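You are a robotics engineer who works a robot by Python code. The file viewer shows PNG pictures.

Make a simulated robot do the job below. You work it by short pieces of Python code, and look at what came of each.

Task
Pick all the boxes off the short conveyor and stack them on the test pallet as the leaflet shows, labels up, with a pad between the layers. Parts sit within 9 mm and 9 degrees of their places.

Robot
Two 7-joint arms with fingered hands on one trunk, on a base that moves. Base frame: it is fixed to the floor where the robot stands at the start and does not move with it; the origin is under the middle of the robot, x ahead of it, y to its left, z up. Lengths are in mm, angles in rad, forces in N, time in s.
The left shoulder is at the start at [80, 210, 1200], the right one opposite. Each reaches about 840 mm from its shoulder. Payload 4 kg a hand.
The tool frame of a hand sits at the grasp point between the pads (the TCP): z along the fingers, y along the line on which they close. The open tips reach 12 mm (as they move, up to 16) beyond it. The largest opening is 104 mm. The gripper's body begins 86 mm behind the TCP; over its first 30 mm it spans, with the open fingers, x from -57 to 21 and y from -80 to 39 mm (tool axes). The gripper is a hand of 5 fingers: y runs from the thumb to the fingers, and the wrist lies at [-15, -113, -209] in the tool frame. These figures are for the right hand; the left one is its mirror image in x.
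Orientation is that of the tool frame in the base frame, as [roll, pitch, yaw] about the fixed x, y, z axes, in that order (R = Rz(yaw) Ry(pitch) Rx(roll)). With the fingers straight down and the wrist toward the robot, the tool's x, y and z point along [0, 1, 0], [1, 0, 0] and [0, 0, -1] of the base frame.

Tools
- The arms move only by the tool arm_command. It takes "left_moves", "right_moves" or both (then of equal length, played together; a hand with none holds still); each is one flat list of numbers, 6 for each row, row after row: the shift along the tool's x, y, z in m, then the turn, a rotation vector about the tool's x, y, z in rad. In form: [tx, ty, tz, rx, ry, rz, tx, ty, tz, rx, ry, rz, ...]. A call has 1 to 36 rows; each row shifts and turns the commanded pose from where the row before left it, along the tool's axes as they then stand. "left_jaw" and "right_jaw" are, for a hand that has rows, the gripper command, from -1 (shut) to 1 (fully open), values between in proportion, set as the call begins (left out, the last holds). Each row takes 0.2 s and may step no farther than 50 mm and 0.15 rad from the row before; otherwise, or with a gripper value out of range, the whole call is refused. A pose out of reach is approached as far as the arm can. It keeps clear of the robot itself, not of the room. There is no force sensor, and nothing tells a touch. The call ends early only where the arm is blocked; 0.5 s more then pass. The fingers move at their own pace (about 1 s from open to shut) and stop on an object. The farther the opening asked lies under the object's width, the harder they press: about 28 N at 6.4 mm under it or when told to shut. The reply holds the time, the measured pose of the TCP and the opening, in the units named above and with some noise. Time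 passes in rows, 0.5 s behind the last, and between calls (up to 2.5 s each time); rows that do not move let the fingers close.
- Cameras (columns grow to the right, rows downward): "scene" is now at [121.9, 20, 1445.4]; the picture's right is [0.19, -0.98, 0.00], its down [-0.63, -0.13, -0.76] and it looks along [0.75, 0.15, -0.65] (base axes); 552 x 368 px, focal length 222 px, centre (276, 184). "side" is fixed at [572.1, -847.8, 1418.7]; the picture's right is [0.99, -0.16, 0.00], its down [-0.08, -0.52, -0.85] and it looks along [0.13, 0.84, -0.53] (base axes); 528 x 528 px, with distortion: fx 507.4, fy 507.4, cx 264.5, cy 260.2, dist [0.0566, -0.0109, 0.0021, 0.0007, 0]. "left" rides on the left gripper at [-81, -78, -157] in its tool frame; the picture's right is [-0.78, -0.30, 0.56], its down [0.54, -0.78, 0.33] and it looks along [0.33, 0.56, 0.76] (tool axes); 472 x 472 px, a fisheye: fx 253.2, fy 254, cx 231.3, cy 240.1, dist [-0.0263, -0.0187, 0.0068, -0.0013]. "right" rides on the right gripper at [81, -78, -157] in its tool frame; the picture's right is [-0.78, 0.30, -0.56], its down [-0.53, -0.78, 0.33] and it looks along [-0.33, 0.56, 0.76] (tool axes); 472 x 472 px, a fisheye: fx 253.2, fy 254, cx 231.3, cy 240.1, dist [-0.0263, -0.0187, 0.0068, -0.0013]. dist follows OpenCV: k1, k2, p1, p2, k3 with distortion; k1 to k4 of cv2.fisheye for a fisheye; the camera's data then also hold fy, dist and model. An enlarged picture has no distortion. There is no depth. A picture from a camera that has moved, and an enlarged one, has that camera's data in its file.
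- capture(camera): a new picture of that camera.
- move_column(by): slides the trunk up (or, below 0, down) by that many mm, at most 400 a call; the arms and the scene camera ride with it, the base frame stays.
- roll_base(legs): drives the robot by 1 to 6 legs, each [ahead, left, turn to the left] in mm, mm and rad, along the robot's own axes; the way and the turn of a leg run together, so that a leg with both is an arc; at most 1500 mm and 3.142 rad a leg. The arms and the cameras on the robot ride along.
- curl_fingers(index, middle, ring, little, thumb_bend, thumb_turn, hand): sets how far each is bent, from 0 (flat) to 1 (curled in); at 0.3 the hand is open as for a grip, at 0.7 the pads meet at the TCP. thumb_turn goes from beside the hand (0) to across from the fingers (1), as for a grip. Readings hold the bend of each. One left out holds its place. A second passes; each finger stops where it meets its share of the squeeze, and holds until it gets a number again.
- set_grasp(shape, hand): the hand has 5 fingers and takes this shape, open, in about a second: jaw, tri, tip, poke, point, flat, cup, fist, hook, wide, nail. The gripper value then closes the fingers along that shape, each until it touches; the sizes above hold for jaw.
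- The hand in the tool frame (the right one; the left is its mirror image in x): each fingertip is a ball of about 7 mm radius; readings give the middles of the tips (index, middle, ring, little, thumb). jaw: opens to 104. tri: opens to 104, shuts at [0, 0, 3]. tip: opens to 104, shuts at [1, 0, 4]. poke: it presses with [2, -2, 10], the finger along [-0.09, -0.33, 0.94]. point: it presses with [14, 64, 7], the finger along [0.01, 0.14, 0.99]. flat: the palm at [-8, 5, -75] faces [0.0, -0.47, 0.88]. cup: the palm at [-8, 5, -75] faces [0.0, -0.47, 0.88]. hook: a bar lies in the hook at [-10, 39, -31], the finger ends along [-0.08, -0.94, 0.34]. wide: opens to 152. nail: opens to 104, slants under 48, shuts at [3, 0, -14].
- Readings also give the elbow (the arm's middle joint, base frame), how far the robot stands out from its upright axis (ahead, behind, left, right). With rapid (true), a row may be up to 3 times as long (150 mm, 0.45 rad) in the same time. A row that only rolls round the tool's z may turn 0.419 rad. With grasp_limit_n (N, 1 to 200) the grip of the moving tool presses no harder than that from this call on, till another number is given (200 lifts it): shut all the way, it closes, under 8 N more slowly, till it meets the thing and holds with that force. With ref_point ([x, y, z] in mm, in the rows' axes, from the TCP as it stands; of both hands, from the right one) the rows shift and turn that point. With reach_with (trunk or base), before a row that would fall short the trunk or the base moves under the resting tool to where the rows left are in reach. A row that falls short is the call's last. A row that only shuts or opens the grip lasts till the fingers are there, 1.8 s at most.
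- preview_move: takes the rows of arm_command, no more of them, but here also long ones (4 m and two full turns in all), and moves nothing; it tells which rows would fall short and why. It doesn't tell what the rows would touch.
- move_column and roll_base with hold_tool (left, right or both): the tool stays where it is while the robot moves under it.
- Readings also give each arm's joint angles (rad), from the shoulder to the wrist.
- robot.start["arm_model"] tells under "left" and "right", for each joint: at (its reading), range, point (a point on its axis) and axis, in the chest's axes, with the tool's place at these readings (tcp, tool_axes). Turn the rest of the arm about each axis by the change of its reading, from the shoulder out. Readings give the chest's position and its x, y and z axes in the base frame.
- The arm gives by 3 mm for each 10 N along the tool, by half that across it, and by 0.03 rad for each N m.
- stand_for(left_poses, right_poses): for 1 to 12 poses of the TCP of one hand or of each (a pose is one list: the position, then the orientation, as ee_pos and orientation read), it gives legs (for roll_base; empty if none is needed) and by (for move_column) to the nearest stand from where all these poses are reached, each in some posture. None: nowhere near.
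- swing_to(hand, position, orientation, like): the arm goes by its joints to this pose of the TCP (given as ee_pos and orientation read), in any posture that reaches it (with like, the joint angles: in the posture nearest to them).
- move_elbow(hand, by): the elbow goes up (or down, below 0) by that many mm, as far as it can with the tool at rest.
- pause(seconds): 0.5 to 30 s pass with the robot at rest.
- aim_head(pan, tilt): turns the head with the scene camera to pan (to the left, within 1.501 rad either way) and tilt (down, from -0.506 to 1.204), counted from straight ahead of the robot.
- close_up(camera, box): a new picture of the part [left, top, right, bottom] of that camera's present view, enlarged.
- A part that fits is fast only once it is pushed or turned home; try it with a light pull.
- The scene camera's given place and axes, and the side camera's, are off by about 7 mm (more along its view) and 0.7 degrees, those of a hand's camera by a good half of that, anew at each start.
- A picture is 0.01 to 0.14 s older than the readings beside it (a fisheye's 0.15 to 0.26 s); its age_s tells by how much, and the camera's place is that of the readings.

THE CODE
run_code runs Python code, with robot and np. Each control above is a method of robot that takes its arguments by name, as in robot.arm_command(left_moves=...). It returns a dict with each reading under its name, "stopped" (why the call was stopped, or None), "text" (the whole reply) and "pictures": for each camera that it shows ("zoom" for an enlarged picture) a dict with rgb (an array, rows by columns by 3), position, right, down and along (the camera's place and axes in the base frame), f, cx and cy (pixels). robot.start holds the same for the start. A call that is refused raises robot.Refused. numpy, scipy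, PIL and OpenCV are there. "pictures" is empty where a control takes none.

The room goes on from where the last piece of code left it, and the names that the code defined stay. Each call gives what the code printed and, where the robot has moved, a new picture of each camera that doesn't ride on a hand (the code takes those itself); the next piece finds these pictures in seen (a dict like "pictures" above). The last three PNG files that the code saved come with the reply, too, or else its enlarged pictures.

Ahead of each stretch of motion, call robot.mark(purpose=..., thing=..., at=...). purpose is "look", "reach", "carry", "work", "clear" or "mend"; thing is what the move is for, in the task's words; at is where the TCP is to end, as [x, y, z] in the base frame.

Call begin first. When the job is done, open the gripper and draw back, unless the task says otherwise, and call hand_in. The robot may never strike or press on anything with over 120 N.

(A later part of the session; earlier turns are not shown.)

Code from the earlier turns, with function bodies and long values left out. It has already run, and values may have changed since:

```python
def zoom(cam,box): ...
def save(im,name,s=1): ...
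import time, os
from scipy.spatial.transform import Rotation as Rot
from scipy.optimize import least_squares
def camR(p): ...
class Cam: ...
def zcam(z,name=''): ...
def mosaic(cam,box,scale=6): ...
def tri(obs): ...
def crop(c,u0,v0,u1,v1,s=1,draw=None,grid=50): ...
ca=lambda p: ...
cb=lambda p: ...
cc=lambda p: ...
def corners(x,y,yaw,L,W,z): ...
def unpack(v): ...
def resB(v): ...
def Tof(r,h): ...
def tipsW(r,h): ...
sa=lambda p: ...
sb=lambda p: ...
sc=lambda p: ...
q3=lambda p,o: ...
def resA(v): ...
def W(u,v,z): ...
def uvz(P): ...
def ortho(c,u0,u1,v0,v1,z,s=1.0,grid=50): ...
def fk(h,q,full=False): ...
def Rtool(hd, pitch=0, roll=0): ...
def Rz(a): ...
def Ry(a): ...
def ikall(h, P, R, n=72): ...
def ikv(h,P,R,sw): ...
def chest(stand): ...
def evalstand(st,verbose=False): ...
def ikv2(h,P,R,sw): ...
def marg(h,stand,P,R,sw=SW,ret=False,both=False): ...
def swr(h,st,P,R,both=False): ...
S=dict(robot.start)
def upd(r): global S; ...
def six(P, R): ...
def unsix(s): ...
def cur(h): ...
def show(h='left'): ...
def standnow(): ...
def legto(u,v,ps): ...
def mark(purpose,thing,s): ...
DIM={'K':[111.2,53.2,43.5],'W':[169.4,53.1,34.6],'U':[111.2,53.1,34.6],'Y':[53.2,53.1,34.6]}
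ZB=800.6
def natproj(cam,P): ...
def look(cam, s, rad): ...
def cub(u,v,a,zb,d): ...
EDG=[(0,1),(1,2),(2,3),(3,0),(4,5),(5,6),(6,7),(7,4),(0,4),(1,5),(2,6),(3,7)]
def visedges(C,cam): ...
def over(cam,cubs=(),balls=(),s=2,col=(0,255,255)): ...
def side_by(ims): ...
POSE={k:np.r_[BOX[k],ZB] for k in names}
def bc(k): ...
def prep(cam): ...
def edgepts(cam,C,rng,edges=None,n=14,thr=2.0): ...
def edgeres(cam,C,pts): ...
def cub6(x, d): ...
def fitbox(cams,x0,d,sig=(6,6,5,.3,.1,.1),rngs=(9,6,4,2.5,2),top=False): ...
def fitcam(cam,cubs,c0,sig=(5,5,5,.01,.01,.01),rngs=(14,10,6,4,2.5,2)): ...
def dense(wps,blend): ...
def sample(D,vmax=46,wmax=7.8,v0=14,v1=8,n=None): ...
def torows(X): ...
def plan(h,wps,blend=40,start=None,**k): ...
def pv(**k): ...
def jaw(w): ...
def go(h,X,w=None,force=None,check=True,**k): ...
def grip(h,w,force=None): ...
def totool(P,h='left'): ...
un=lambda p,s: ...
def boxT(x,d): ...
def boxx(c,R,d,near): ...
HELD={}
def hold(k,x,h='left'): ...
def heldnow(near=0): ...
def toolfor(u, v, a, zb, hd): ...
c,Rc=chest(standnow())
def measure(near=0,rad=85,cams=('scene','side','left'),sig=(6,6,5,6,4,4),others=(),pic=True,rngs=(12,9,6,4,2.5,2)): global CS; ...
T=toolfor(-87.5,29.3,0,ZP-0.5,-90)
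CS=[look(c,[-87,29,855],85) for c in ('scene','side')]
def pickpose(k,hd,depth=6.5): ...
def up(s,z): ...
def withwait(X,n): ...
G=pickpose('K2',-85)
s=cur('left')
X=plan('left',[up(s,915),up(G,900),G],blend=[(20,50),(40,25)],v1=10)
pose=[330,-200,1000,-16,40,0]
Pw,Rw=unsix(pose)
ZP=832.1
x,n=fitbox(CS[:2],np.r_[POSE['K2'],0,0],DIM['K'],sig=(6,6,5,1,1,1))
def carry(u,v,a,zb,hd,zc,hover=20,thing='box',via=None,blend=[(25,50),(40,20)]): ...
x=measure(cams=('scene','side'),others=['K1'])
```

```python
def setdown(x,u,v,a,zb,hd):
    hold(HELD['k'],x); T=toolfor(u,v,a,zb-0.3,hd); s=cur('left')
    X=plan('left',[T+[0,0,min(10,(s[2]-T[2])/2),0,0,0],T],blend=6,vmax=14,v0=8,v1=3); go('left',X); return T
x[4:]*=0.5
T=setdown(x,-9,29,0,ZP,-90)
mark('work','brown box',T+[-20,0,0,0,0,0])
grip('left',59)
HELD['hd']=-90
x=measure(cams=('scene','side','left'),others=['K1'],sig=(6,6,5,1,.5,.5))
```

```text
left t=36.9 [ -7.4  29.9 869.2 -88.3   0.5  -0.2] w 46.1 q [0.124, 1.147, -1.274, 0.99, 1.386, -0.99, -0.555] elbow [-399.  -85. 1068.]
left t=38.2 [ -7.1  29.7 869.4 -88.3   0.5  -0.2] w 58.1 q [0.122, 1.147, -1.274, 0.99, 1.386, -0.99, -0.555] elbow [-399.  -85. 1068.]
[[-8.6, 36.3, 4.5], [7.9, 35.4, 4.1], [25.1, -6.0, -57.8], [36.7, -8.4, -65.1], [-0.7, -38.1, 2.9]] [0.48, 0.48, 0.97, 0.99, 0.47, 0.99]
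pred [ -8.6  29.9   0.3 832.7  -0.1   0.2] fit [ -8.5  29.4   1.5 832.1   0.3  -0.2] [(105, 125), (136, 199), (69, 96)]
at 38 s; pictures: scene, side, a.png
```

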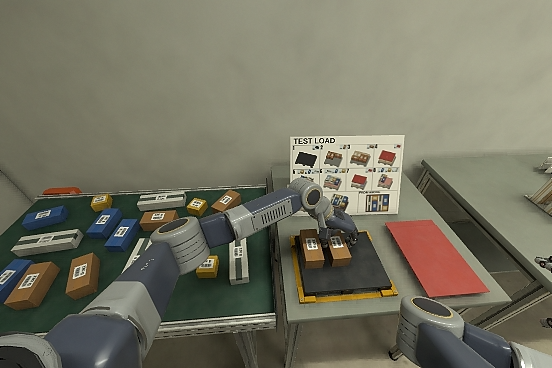

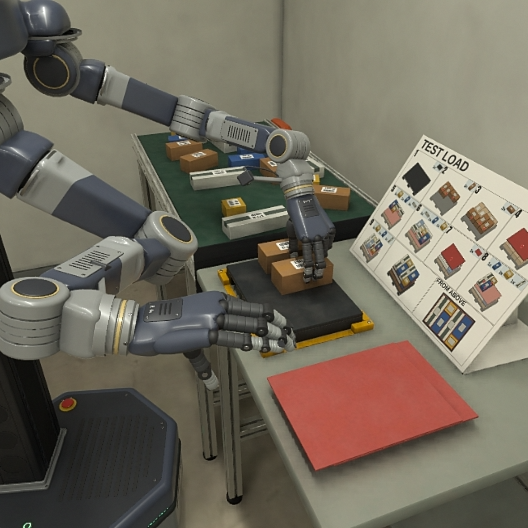

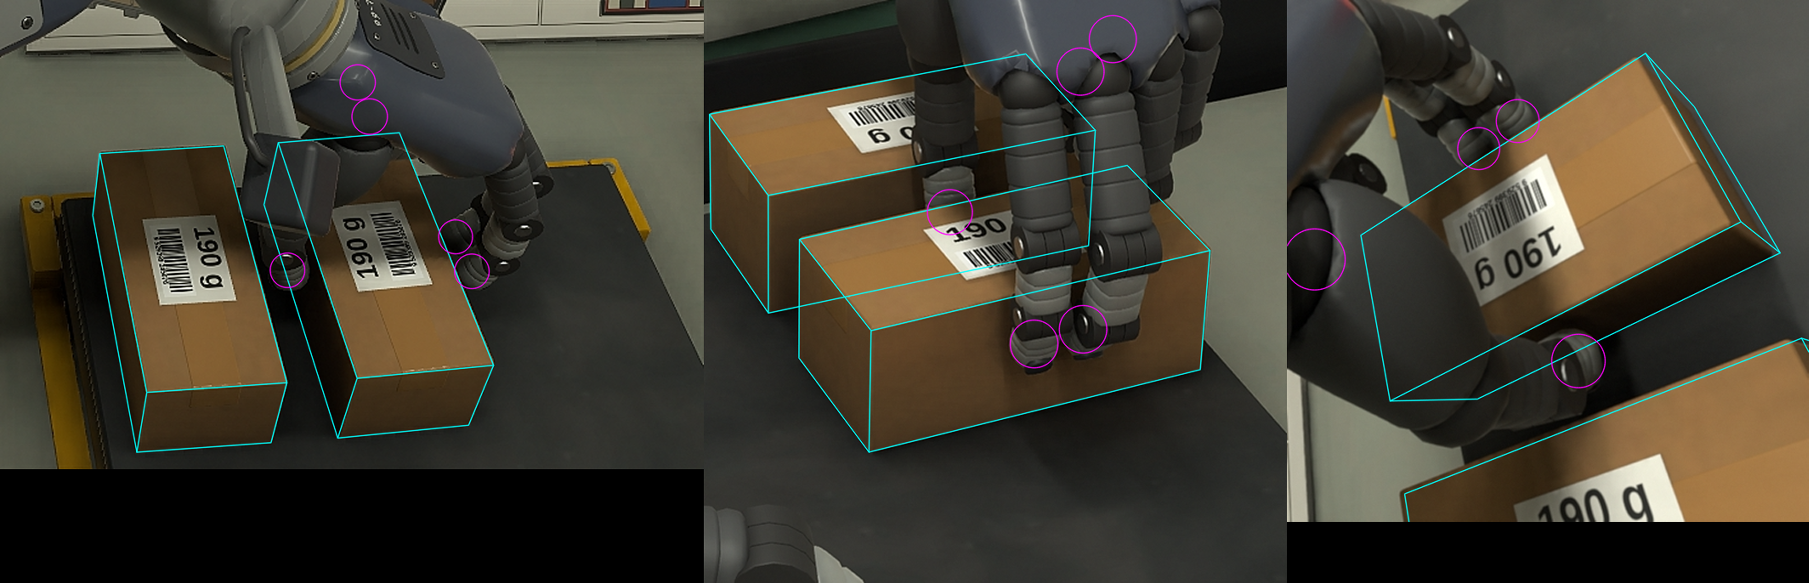

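```python
def at_pt(F,Fw,hd,pitch,roll=0):
    R=Rtool(hd,pitch,roll); return np.r_[uvz(W(*Fw)-R@F),hd,pitch,roll]
def ptpath(h,F,wps,blend=5,**k):
    # way points give the place of tool point F and the hand's angles
    s=cur(h); p,R=Tof(S,h); s[:3]=uvz(p+R@F); s[3]+=360*np.round((wps[0][3]-s[3])/360)
    Y=sample(dense([s]+[np.r_[w,np.zeros(6-len(w))] for w in wps],blend),**k)
    return np.array([at_pt(F,y[:3],*y[3:]) for y in Y])
def fpt(F,h='left'): p,R=Tof(S,h); return uvz(p+R@F)
POSE['K2']=x[:4].copy()
F=np.array([0,36,4.3]); f=fpt(F); print(f)
X=ptpath('left',F,[[f[0],29,f[2]-1,-89.5,-22],[4.6,29,f[2]-1,-89.5,-22]],blend=6,vmax=9,wmax=6,v0=5,v1=2); print(len(X))
for s in X: p,R=unsix(s); print(uvz(p+R@[0,-38,2.9]).round(1),end=' ')
go('left',X); print(fpt(F))
def seebox(k,x0,cams=('scene','side'),others=(),rad=85,sig=(6,6,5,.3,.2,.2),name='a.png',rngs=(12,9,6,4,2.5,2)):
    global CS
    d=DIM[k[0]]; CS=[look(c,[x0[0],x0[1],x0[3]+d[2]/2],rad*(0.85 if c in('left','right') else 1)) for c in cams]
    x,n=fitbox(CS[:2],x0,d,sig=sig,rngs=rngs); print(k,x.round(1),n); POSE[k]=x[:4].copy()
    T=tipsW(S,'left'); save(side_by([over(c,[cub6(x,d)]+[bc(j) for j in others],T,1.3 if c.name!='scene' else 1.5) for c in CS]),name,0.85)
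    return x
x=seebox('K2',[-29,29,0,ZP],cams=('scene','side','left'),others=['K1'])
```

```text
[ 28.916  30.781 865.41 ]
10
[-45.1  28.6 866.2] [-44.9  28.6 870.2] [-44.1  28.5 877. ] [-42.6  28.5 883.8] [-40.4  28.4 890.5] [-45.1  28.4 893.4] [-52.4  28.4 893.4] [-57.9  28.4 893.4] [-61.6  28.4 893.4] [-63.5  28.4 893.4] left t=40.5 [-26.   26.9 881.2 -89.6 -21.9   0.1] w 59.0 q [-0.098, 1.335, -1.363, 0.744, 1.377, -1.297, -0.48] elbow [-333.  -78. 1126.]
[  5.768  27.181 863.803]
K2 [-27.   29.6   0.4 832.2   0.4  -0.2] [(78, 110), (129, 189)]
at 40 s; pictures: scene, side, a.png
```

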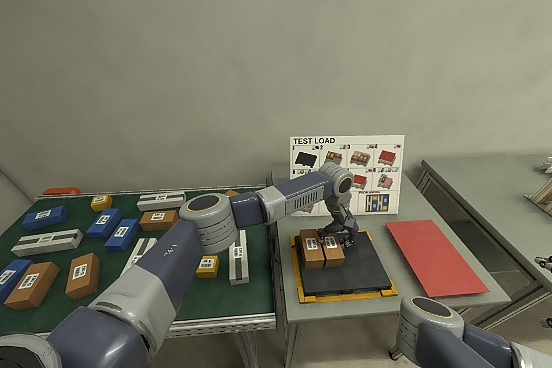

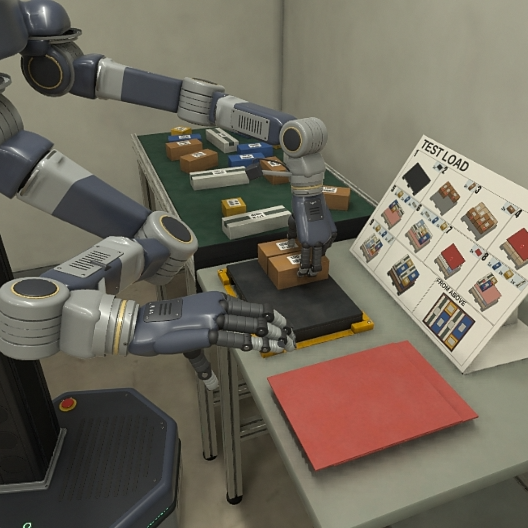

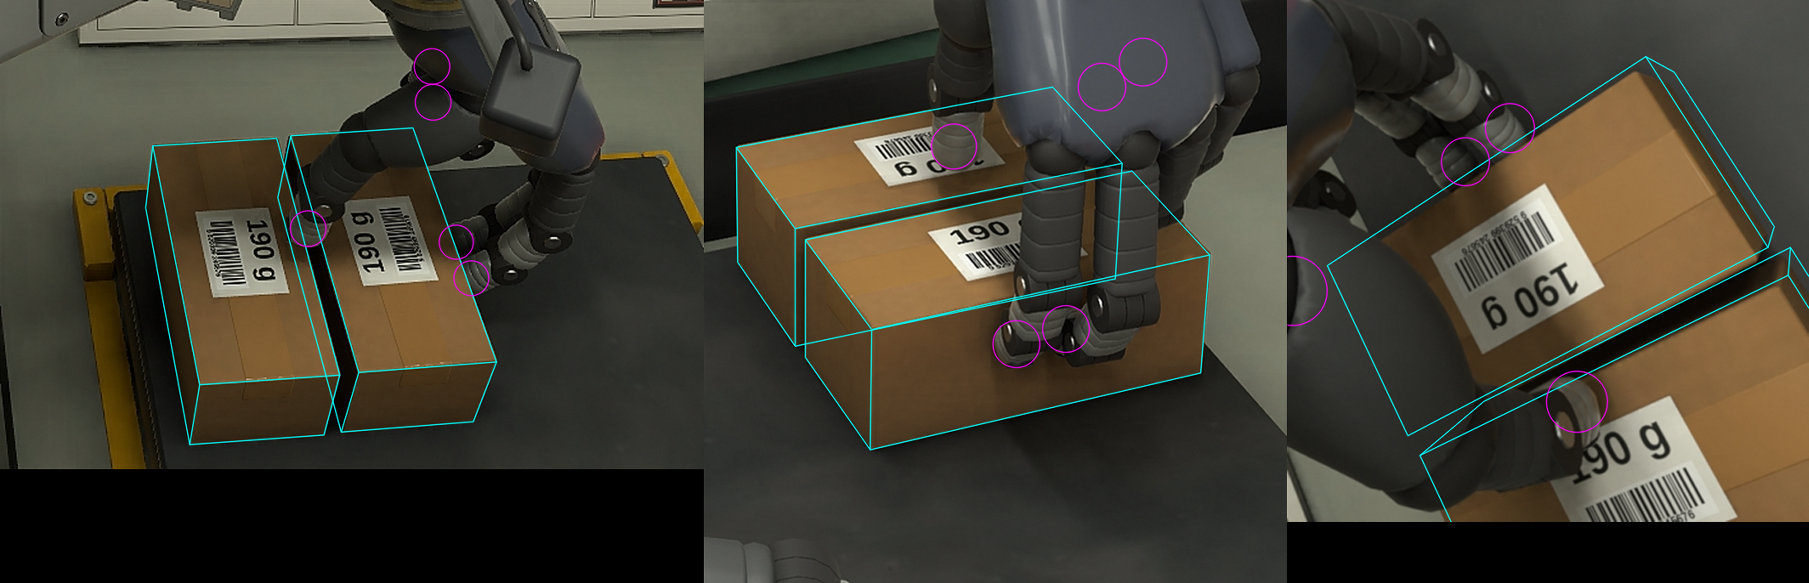

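```python
def fetch(k,hd,zc,thing,w=72,wait=1,back=(0,0),depth=6.5,via=None,za=900):
    G=pickpose(k,hd,depth); s=cur('left'); s[3]+=360*np.round((HELD.get('hd',s[3])-s[3])/360)
    s1=up(s,zc); s1[:2]+=back
    wps=[s1]+(via or [])+[up(G,za),G]
    X=plan('left',wps,blend=[(15,50)]+[60]*len(via or [])+[(40,22)],v1=10,v0=14); X=withwait(X,wait); print(len(X)-1,'rows')
    mark('reach',thing,G); go('left',X,w=w)
    HELD['hd']=G[3]
def take(k,cams=('scene','side')):
    grip('left',0)
    hold(k,np.r_[POSE[k],0,0]); x=measure(near=POSE[k][2],cams=cams,sig=(3,3,3,.3,.3,.3),rngs=(7,5,4,2.5,2)); x[3]=ZB; x[4:]=0; hold(k,x); print('in hand',HELD['c'].round(1))
fetch('K4',55,935,'brown box',back=(4,0))
take('K4')
carry(58.8,58.3,90,ZP,0,935,thing='brown box'); HELD['hd']=0
x=measure(near=90,cams=('scene','side'),others=['K1','K2'])
```

```text
25 rows
left t=46.9 [-371.1  277.7  840.4   54.7    0.3    0.3] w 71.5 q [0.192, 1.293, -1.433, 0.291, 0.688, -1.255, 1.527] elbow [-417.  -67. 1113.]
left t=48.6 [-371.5  277.3  840.1   54.7    0.3    0.3] w 47.4 q [0.195, 1.293, -1.433, 0.295, 0.688, -1.255, 1.529] elbow [-414.  -68. 1114.]
[[-7.9, 30.3, 3.7], [9.4, 30.3, 4.0], [24.8, -6.9, -60.2], [36.1, -7.9, -65.9], [-0.9, -33.2, 3.4]] [0.52, 0.52, 0.98, 0.99, 0.52, 1.0]
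pred [-371.   275.3  -35.   800.6    0.     0. ] fit [-372.   275.7  -34.6  800.3    1.    -0. ] [(66, 87), (131, 159)]
in hand [ 1.6 -0.6 17.8]
16 rows
left t=53.1 [ 58.4  60.6 892.   -0.4   0.3   0.1] w 46.3 q [-0.403, 1.356, -1.457, 0.616, 0.707, -1.314, 1.417] elbow [-251. -117. 1133.]
pred [ 56.8  60.1 -89.7 852.5  -0.   -0.3] fit [ 59.   58.7 -89.9 852.4  -0.1  -0.4] [(57, 77), (128, 199)]
at 53 s; pictures: scene, side, a.png
```

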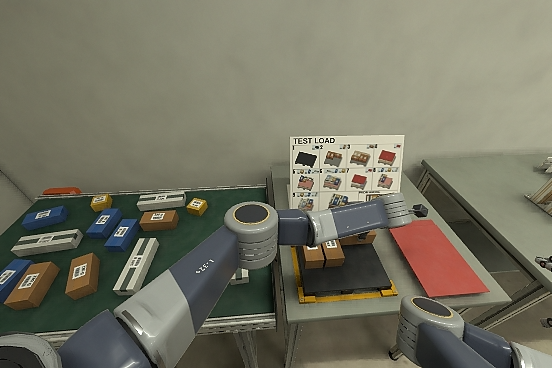

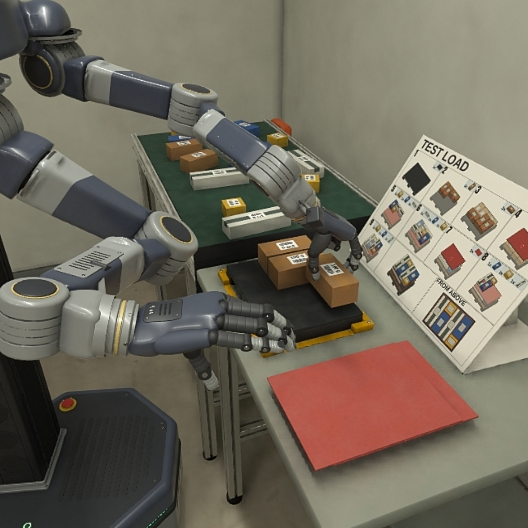

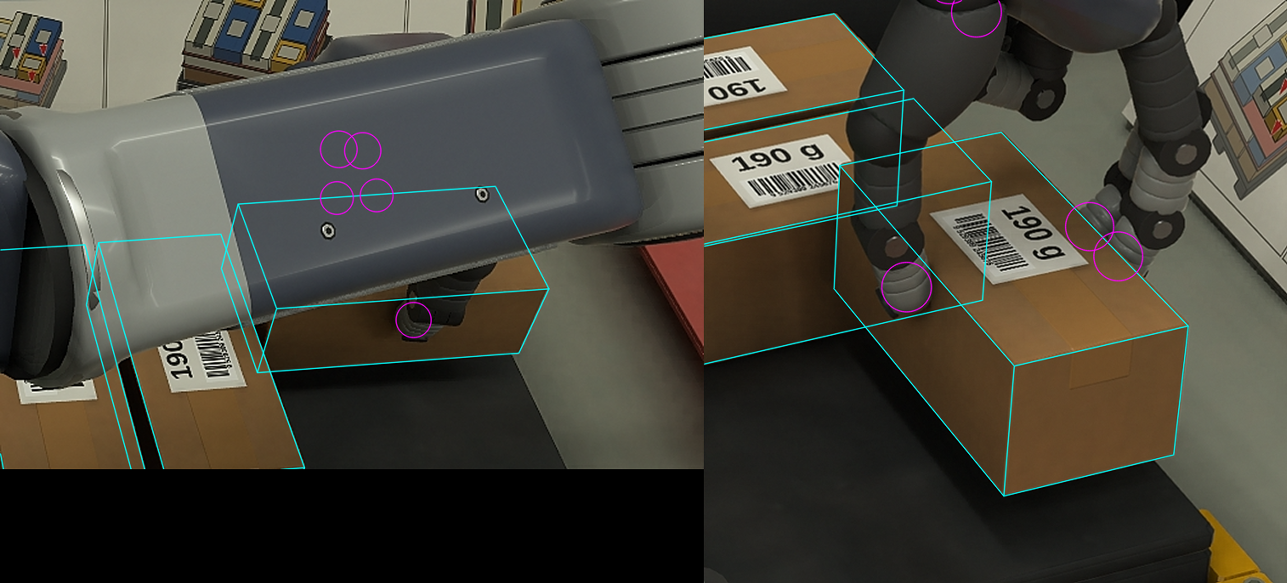

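```python
CALLS=[]
_go=go
def go(h,X,w=None,force=None,check=True,**k):
    rows=torows(X) if not isinstance(X,list) else X
    a=Tof(S,h); r=_go(h,rows,w,force,check,**k); CALLS.append((h,a,np.array(rows).reshape(-1,6),Tof(S,h))); return r
x[4:]*=0.5
T=setdown(x,58.8,58.3,90,ZP,0)
fetch('K6',96,935,'brown box',w=68,wait=2)
take('K6')
x=seebox('K4',[58.8,58.3,90,ZP],others=['K1','K2'],name='b.png'); x=seebox('K2',POSE['K2'],others=['K1','K4'],name='c.png')
mark('clear','pad',cur('right'))
r=upd(robot.move_elbow(hand='right',by=-90)); show('right'); show()
```

```text
left t=54.1 [ 59.   61.1 872.5  -0.5   0.3   0.5] w 46.3 q [-0.426, 1.332, -1.491, 0.569, 0.717, -1.274, 1.428] elbow [-247. -123. 1126.]
28 rows
left t=61.7 [-890.4   -6.8  832.9   96.1   -0.3   -0.1] w 67.6 q [1.571, 1.29, -1.7, 0.932, 0.747, -1.229, 1.569] elbow [-705. -295. 1122.]
left t=63.0 [-890.3   -6.8  832.6   96.    -0.4   -0.1] w 49.3 q [1.571, 1.29, -1.7, 0.932, 0.749, -1.229, 1.569] elbow [-706. -294. 1117.]
[[-8.9, 30.8, 4.5], [7.7, 30.9, 4.2], [24.9, -7.3, -56.5], [37.0, -8.4, -63.0], [-0.1, -33.5, 3.2]] [0.51, 0.52, 0.96, 0.97, 0.5, 1.0]
pred [-890.4   -8.1    6.1  800.6    0.     0. ] fit [-890.1   -8.6    6.1  801.     0.8   -0.3] [(152, 179), (90, 113)]
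in hand [ 1.8  0.  10.2]
K4 [ 58.2  58.3  90.  832.2  -0.3  -0.3] [(80, 130), (153, 216)]
K2 [-27.1  29.6   0.6 832.5   0.8  -0.3] [(72, 114), (164, 180)]
right t=64.4 [ 329.9 -200.7  999.9  -16.    39.8    0.1] w 103.7 q [0.389, 0.421, 0.888, 1.859, 0.929, -1.573, -1.023] elbow [  39. -377.  919.]
left t=64.4 [-890.5   -7.   832.7   96.2   -0.4   -0.1] w 47.0 q [1.569, 1.307, -1.723, 0.935, 0.773, -1.225, 1.576] elbow [-706. -296. 1124.]
at 64 s; pictures: scene, side, a.png, b.png, c.png
```

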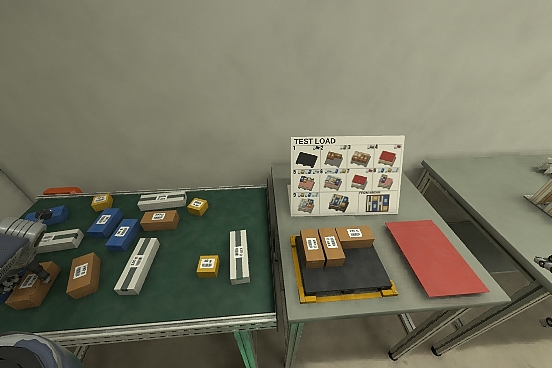

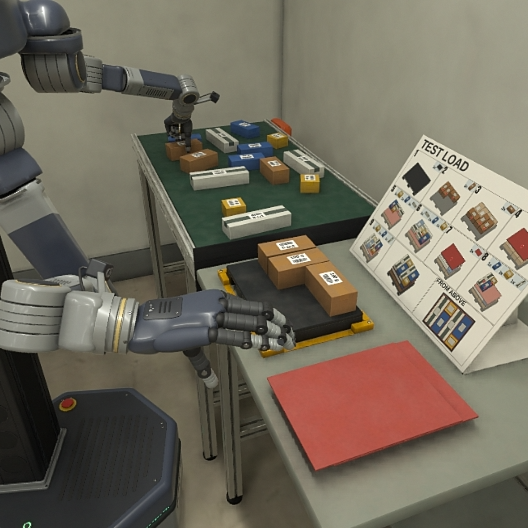

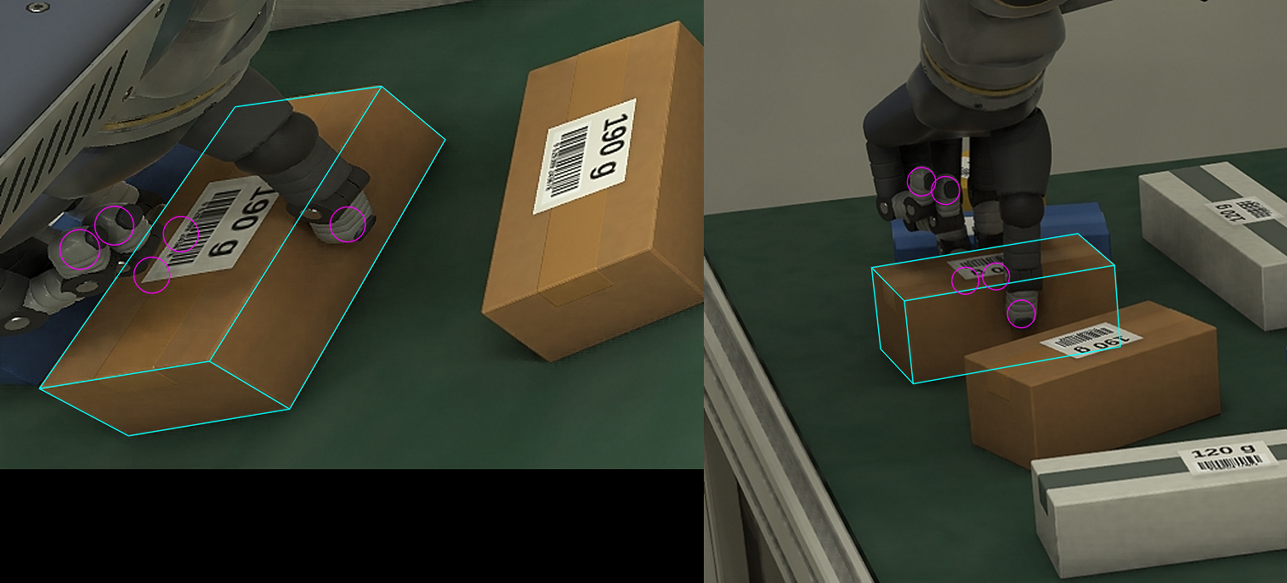

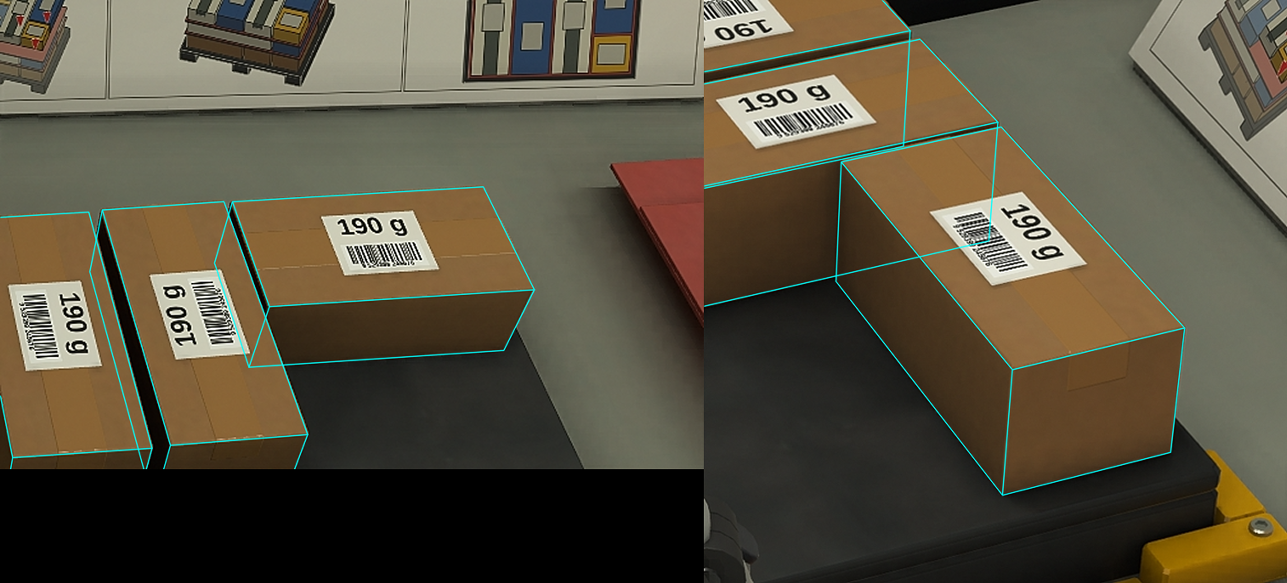

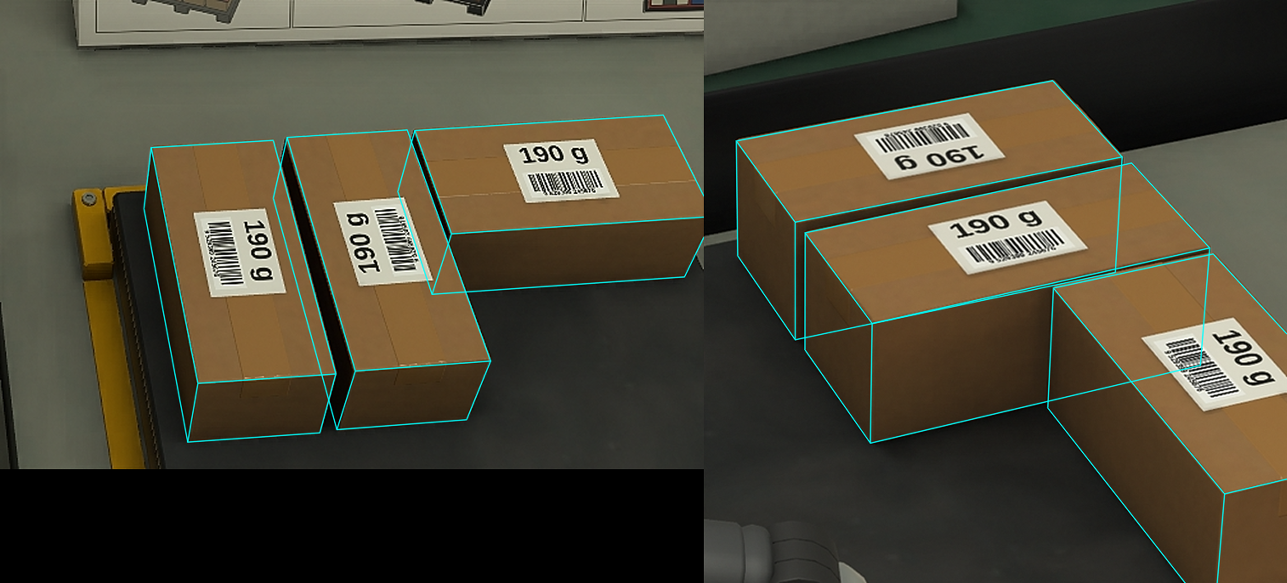

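```python
def cmdpose(h):
    key=h+' fingertips at the last pose, as now bent (base frame)'
    def q(t): return np.array(robot.preview_move(**{h+'_moves':list(map(float,t))+[0.,0.,0.]})[key]).mean(0)
    a=q([1.5,0,0]); b=q([-1.5,0,0]); c=q([0,1.5,0]); d=q([0,-1.5,0])
    ex=(a-b); ey=(c-d); Mx=np.c_[ex/np.linalg.norm(ex),ey/np.linalg.norm(ey),np.cross(ex,ey)/9e6]; U,_,Vt=np.linalg.svd(Mx); R=U@Vt
    P=(a+b+c+d)/4-R@np.array(S[h+'_fingertips']).mean(0)
    return six(P,R)
t=time.time(); print(cmdpose('left'),cur('left'),time.time()-t); print(cmdpose('right'),cur('right'))
```

```text
[-891.126   -7.805  833.751   96.118   -0.172   -0.095] [-890.459   -6.987  832.7     96.21    -0.435   -0.115] 5.412114858627319
[ 329.941 -199.917  999.898  -15.998   39.995   -0.002] [ 329.852 -200.667  999.9    -15.966   39.797    0.149]
at 64 s; pictures: scene, side
```

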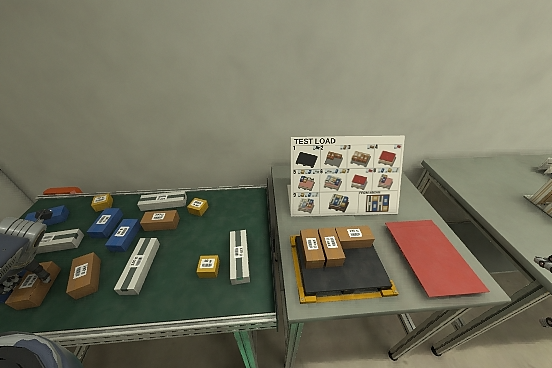

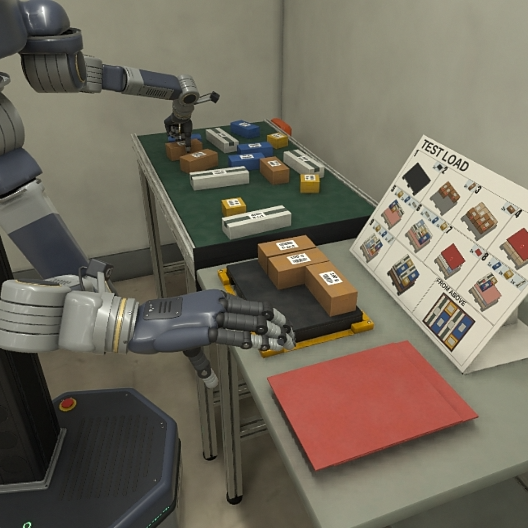

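```python
CMD={'left':cmdpose('left'),'right':cmdpose('right')}
def meas(h): return six(*Tof(S,h))
def cur(h): return CMD[h].copy()
def show(h='left'):
    d=meas(h)-CMD[h]; d[3]=(d[3]+180)%360-180
    print(h,'t=%.1f'%S['clock'],'cmd',CMD[h].round(1),'err',d.round(1),'w',S[h+'_grip_width'],'q',np.round(S[h+'_joint angles'],2),'elbow',uvz(S[h+'_elbow']).round(0))
def advance(h,rows):
    P,R=unsix(CMD[h])
    for r in np.array(rows).reshape(-1,6): P=P+R@r[:3]*1000; R=R@Rot.from_rotvec(r[3:]).as_matrix()
    s=six(P,R); s[3]+=360*np.round((CMD[h][3]+np.degrees(-np.array(rows).reshape(-1,6)[:,5].sum())-s[3])/360); CMD[h]=s
def go(h,X,w=None,force=None,check=True,**k):
    rows=torows(X) if not isinstance(X,list) else X
    if check and not pv(**{h+'_moves':rows}): raise Exception('preview short')
    a={h+'_moves':rows}; a.update(k)
    if w is not None: a[h+'_jaw']=jaw(w)
    if force: a['grasp_limit_n']=force
    r=upd(robot.arm_command(**a)); advance(h,rows); show(h)
    if r.get('stopped') or any('short' in k for k in r) or np.linalg.norm(meas(h)[:3]-CMD[h][:3])>8: print(r['text']); raise Exception('stopped')
    return r
def hold(k,x,h='left',m=False):
    c,R=boxT(x,DIM[k[0]]); p,Rt=Tof(S,h) if m else unsix(CMD[h]); HELD.update(k=k,c=Rt.T@(c-p),R=Rt.T@R,h=h)
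def heldnow(near=0):
    p,Rt=unsix(CMD[HELD['h']]); return boxx(p+Rt@HELD['c'],Rt@HELD['R'],DIM[HELD['k'][0]],near)
def fpt(F,h='left'): p,R=unsix(CMD[h]); return uvz(p+R@F)
def ptpath(h,F,wps,blend=5,**k):
    s=cur(h); s[:3]=fpt(F,h); s[3]+=360*np.round((wps[0][3]-s[3])/360)
    Y=sample(dense([s]+[np.r_[w,np.zeros(6-len(w))] for w in wps],blend),**k)
    return np.array([at_pt(F,y[:3],*y[3:]) for y in Y])
def carry(u,v,a,zb,hd,zc,hover=20,thing='box',via=None,blend=[(25,50),(40,20)],off=(0,0)):
    T=toolfor(u+off[0],v+off[1],a,zb+hover,hd); s=cur('left')
    wps=[up(s,zc)]+(via or [])+[up(T,zc),T]
    bl=[blend[0]]+[60]*len(via or [])+[blend[1]]
    X=plan('left',wps,blend=bl,v1=10); print(len(X)-1,'rows')
    mark('carry',thing,toolfor(u,v,a,zb,hd)); go('left',X)
def fetch(k,hd,zc,thing,w=72,wait=1,back=(0,0),depth=6.5,via=None,za=900):
    G=pickpose(k,hd,depth); s=cur('left')
    s1=up(s,zc); s1[:2]+=back
    wps=[s1]+(via or [])+[up(G,za),G]
    X=plan('left',wps,blend=[(15,50)]+[60]*len(via or [])+[(40,22)],v1=10,v0=14); X=withwait(X,wait); print(len(X)-1,'rows')
    mark('reach',thing,G); go('left',X,w=w)
def take(k,cams=('scene','side')):
    grip('left',0)
    hold(k,np.r_[POSE[k],0,0]); x=measure(near=POSE[k][2],cams=cams,sig=(3,3,3,.3,.3,.3),rngs=(7,5,4,2.5,2)); x[3]=ZB; x[4:]=0; hold(k,x,m=True); print('in hand',HELD['c'].round(1))
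carry(-58,-83,90,ZP,0,925,thing='brown box',hover=22)
x=measure(near=90,cams=('scene','side','left'),others=['K1','K2'])
```

```text
24 rows
left t=70.3 cmd [-56.2 -82.9 886.1  -0.   -0.4  -0.1] err [-0.5  0.  -0.2  0.1  0.1  0.1] w 46.7 q [-0.08  1.46 -1.83  1.57  0.87 -1.59  2.03] elbow [-333.  -68. 1172.]
pred [-58.  -83.  270.  854.1   0.   -0. ] fit [-61.7 -83.9 271.1 851.9  -0.9  -0.1] [(41, 82), (92, 157), (46, 87)]
at 70 s; pictures: scene, side, a.png
```

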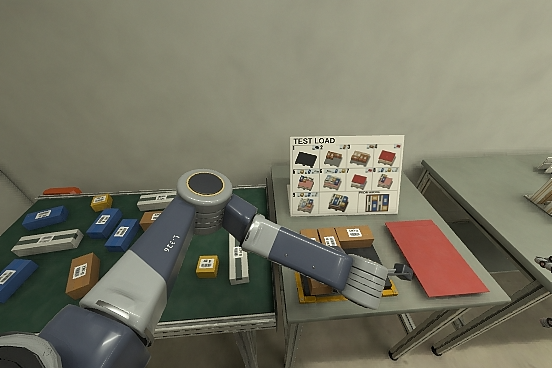

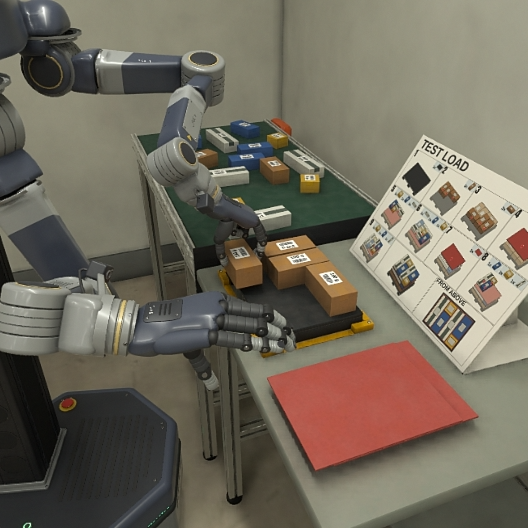

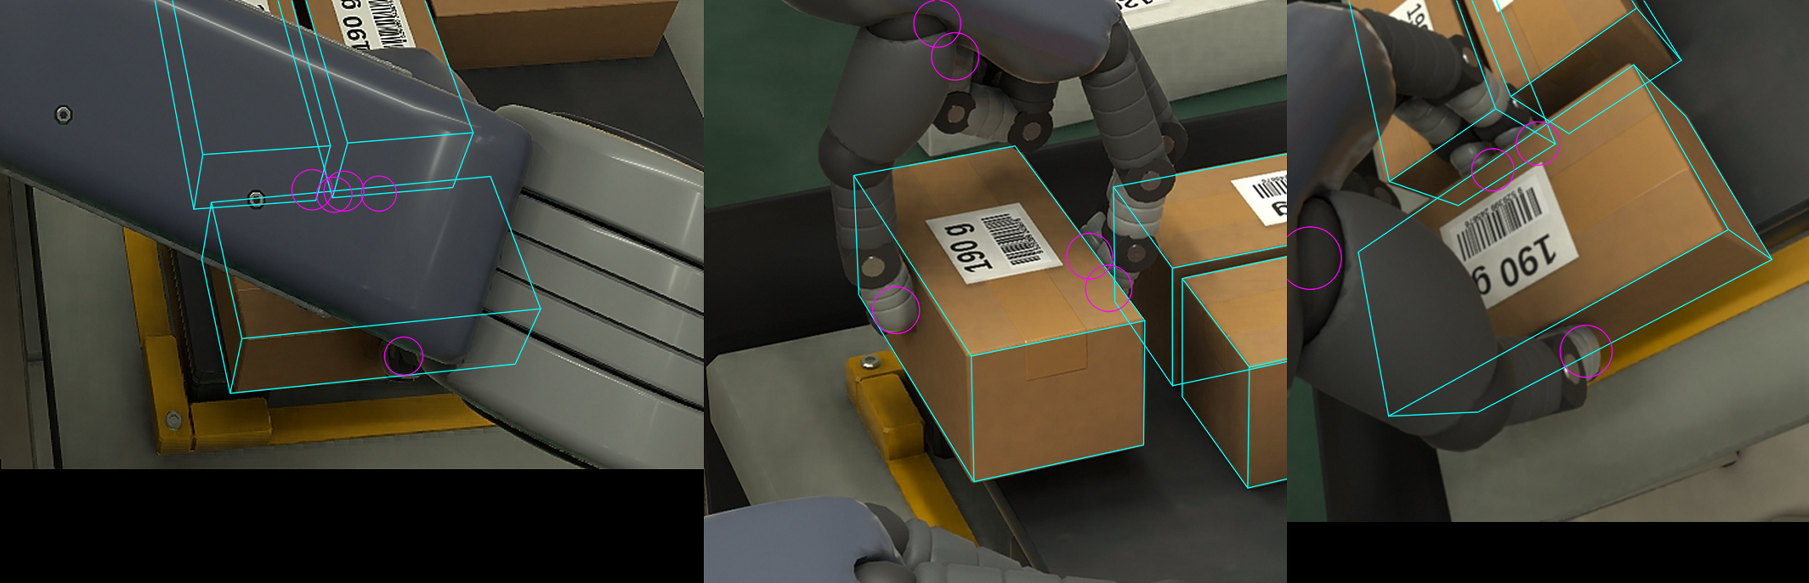

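```python
x0=heldnow(90); x0[3]-=1
for cs in (CS[1:2],CS[2:],CS[1:]): print(fitbox(cs,x0,DIM['K'],sig=(6,6,5,.3,2,2)))
x=fitbox(CS[1:],x0,DIM['K'],sig=(6,6,5,.3,2,2))[0]; x[4:]*=.5
T=setdown(x,-58.3,-82.5,90,ZP-0.5,0)
mark('work','brown box',T+[0,24,0,0,0,0])
grip('left',58)
x=seebox('K6',[-58.3,-82.5,90,ZP],cams=('side','left'),others=['K1','K2'])
print(fitbox(CS[:1],x,DIM['K']))
```

```text
(array([-52.914, -86.675, 270.213, 857.504,  -0.198,  -0.383]), [(162, 170)])
(array([-55.278, -84.   , 270.161, 854.329,  -0.617,  -1.417]), [(96, 110)])
(array([-55.681, -85.775, 270.155, 855.674,  -0.23 ,  -0.272]), [(157, 172), (27, 59)])
left t=71.3 cmd [-58.8 -79.7 861.7  -0.2  -0.3   0.1] err [ 0.6  0.3  4.1  0.4  0.1 -0.1] w 46.7 q [-0.07  1.42 -1.86  1.54  0.83 -1.55  2.04] elbow [-338.  -67. 1159.]
left t=72.4 cmd [-58.8 -79.7 861.7  -0.2  -0.3   0.1] err [-1.6  1.3 -0.2  0.3 -0.   0. ] w 57.6 q [-0.07  1.41 -1.87  1.54  0.82 -1.55  2.04] elbow [-338.  -70. 1156.]
[[-8.8, 35.7, 4.6], [8.6, 35.6, 4.2], [24.9, -4.8, -64.5], [37.3, -6.2, -69.6], [1.6, -38.1, 2.2]] [0.48, 0.48, 1.0, 1.0, 0.48, 1.0]
K6 [-59.3 -82.2  90.5 833.9   0.3  -0.6] [(119, 157), (87, 127)]
(array([-56.893, -82.875,  90.258, 835.564,  -0.043,  -0.498]), [(143, 160)])
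at 72 s; pictures: scene, side, a.png
```

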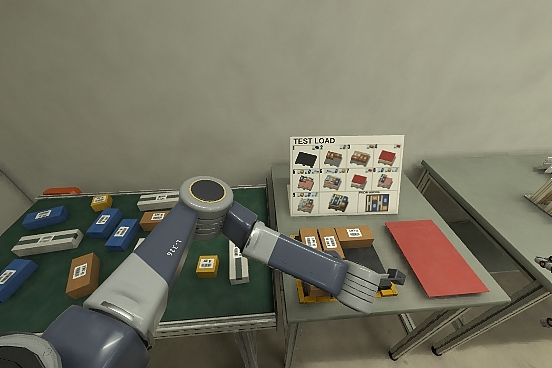

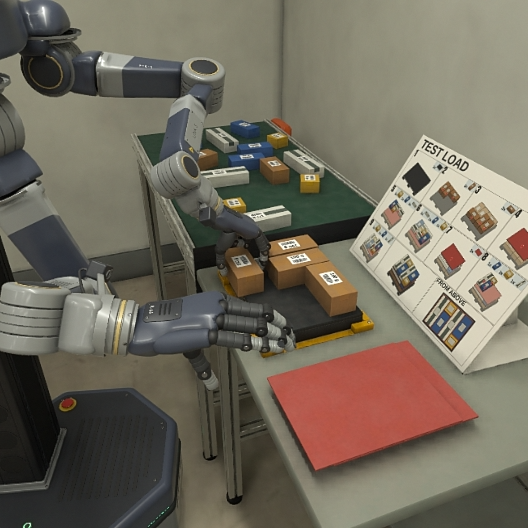

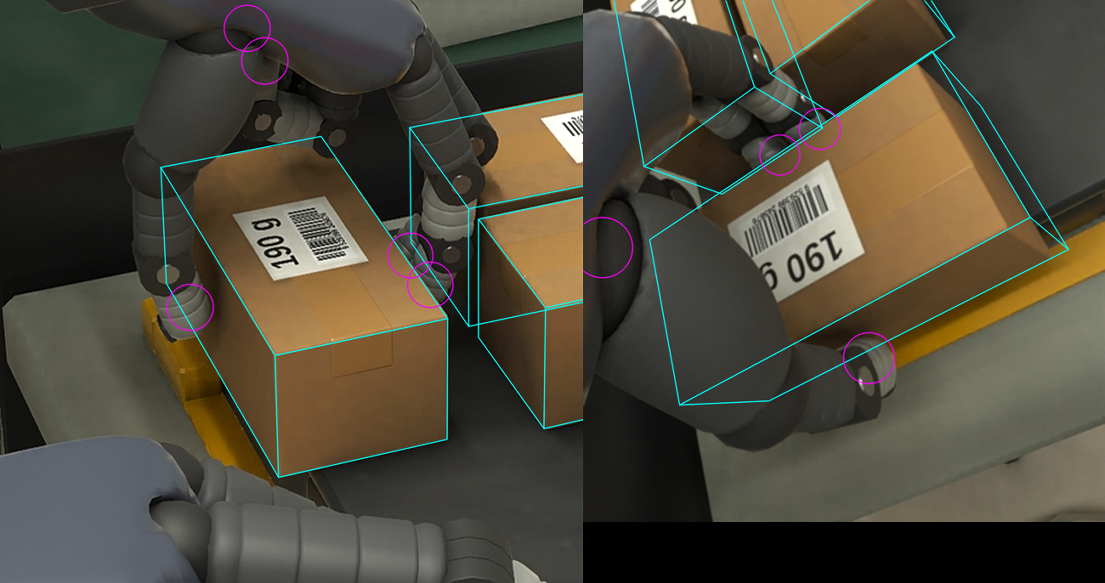

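```python
def rob(r,s): return np.sign(r)*s*np.sqrt(np.log1p((r/s)**2))
def fitbox(cams,x0,d,sig=(6,6,5,.1,.1,.1),rngs=(9,6,4,2.5,2),top=False):
    x0=np.r_[x0,np.zeros(6-len(x0))].astype(float); x=x0.copy(); sig=np.array(sig,float)
    for rg in rngs:
        C=cub6(x,d); E=[edgepts(c,C,rg,edges=EDG[:4] if top else None) for c in cams]
        f=lambda y:np.r_[rob(np.concatenate([edgeres(c,cub6(y,d),e) for c,e in zip(cams,E)]),max(rg/4,.6)),(y-x0)/sig*2.5]
        x=least_squares(f,x).x
    r=[edgeres(c,cub6(x,d),e) for c,e in zip(cams,E)]
    return x,[(int((np.abs(q)<.8).sum()),len(q)) for q in r]
x,n=fitbox(CS[:1],[-58.3,-82.5,90,ZP],DIM['K']); print(x,n); POSE['K6']=x[:4].copy()
Fh=np.array([0.3,-37.6,2.5]); f=fpt(Fh); print(f, uvz(tipsW(S,'left')[4]))
def thumbpush(k,uc,vc,z,extra=0,pitch=25):
    f=fpt(Fh); vend=vc-26.6-6.5+extra
    X=ptpath('left',Fh,[[uc,f[1],z,0,pitch],[uc,vend,z,0,pitch]],blend=5,vmax=9,wmax=6,v0=5,v1=2)
    for s in X: p,R=unsix(s); print(uvz(p+R@[0,36,4.3]).round(1),end=' ')
    print(); go('left',X)
thumbpush('K6',x[0]+0.3,-58,ZP+43.5-13)
x=seebox('K6',[x[0],-58,90,ZP],cams=('side','left'),others=['K1','K2'])
print(fitbox(CS[:1],np.r_[x[:3],ZP],DIM['K']))
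```

```text
[-60.948 -81.197  89.819 832.105  -0.012  -0.005] [(111, 150)]
[ -59.206 -117.293  859.444] [ -61.916 -116.528  859.516]
[-58.7 -43.7 857.2] [-58.9 -43.7 861.6] [-59.2 -44.2 869.1] [-59.6 -45.3 876.7] [-60.  -47.2 884.3] [-60.3 -49.1 891.5] [-60.3 -41.2 892.1] [-60.3 -34.3 892.1] [-60.3 -29.  892.1] [-60.3 -25.5 892.1] [-60.3 -23.6 892.1] 
left t=74.8 cmd [-60.3 -58.1 880.8   0.   25.    0. ] err [ 0.5  0.9  0.3  0.  -0.   0.1] w 57.4 q [-0.25  1.43 -2.08  1.54  0.56 -1.77  2.3 ] elbow [-285.  -89. 1166.]
K6 [-62.1 -56.1  91.7 832.1  -0.1  -0.1] [(122, 187), (17, 55)]
(array([-61.96 , -56.255,  91.93 , 832.103,  -0.009,  -0.025]), [(121, 179)])
at 75 s; pictures: scene, side, a.png
```

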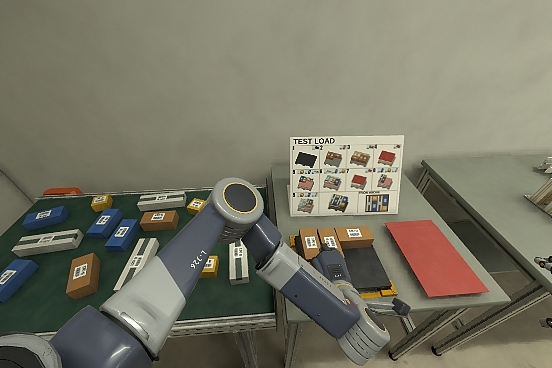

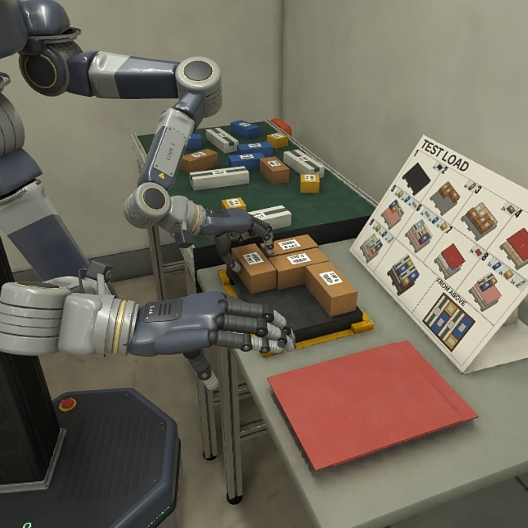

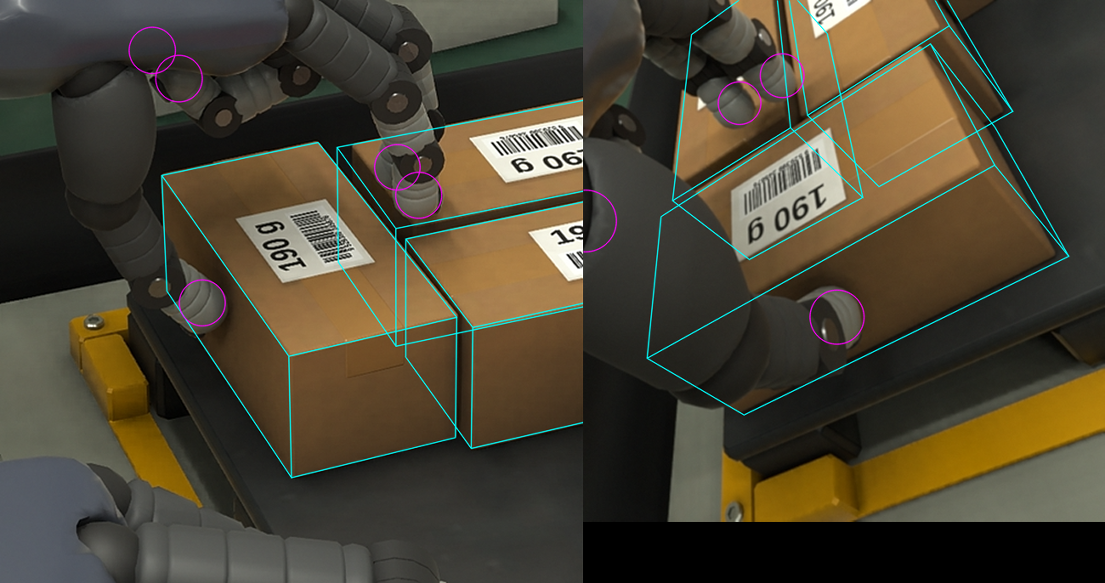

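```python
fetch('K5',-67,930,'brown box',w=72,wait=0,back=(0,-5))
take('K5')
x=seebox('K6',POSE['K6'],others=['K1','K2','K4'],name='b.png')
for k in ('K1','K2','K4'): print(k,POSE[k],fitbox(CS,POSE[k],DIM['K'],rngs=(4,3,2)))
```

```text
21 rows
left t=81.9 cmd [-764.    11.3  837.6  -67.4   -0.     0. ] err [-0.1  1.   0.   0.   0.   0. ] w 69.4 q [ 1.3   1.15 -0.5   0.36  1.03 -1.75 -2.  ] elbow [-653. -227. 1062.]
left t=83.6 cmd [-764.    11.3  837.6  -67.4   -0.     0. ] err [-0.3  0.8  0.4  0.  -0.1  0. ] w 47.0 q [ 1.31  1.14 -0.5   0.37  1.03 -1.75 -2.  ] elbow [-653. -227. 1062.]
[[-9.3, 29.8, 3.5], [8.0, 30.3, 4.2], [24.7, -7.1, -60.7], [35.7, -7.5, -66.1], [0.4, -34.0, 2.9]] [0.53, 0.53, 0.98, 0.99, 0.51, 1.0]
pred [-765.4   10.8   22.6  800.6    0.     0. ] fit [-766.6   10.3   22.7  800.6    0.1   -0.1] [(105, 152), (96, 119)]
in hand [-0.9 -2.8 15.7]
K6 [-61.9 -55.9  92.1 832.1  -0.   -0.1] [(96, 163), (131, 185)]
K1 [-86.77   28.936  -0.222 832.136] (array([-87.321,  28.822,   0.854, 832.147,   0.033,  -0.002]), [(56, 89), (50, 93)])
K2 [-27.064  29.588   0.602 832.461] (array([-27.312,  29.379,   0.873, 832.464,   0.   ,   0.   ]), [(58, 68), (58, 75)])
K4 [ 58.155  58.308  90.008 832.195] (array([ 57.339,  58.177,  90.028, 832.194,  -0.004,  -0.003]), [(63, 67), (0, 0)])
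at 84 s; pictures: scene, side, a.png, b.png
```

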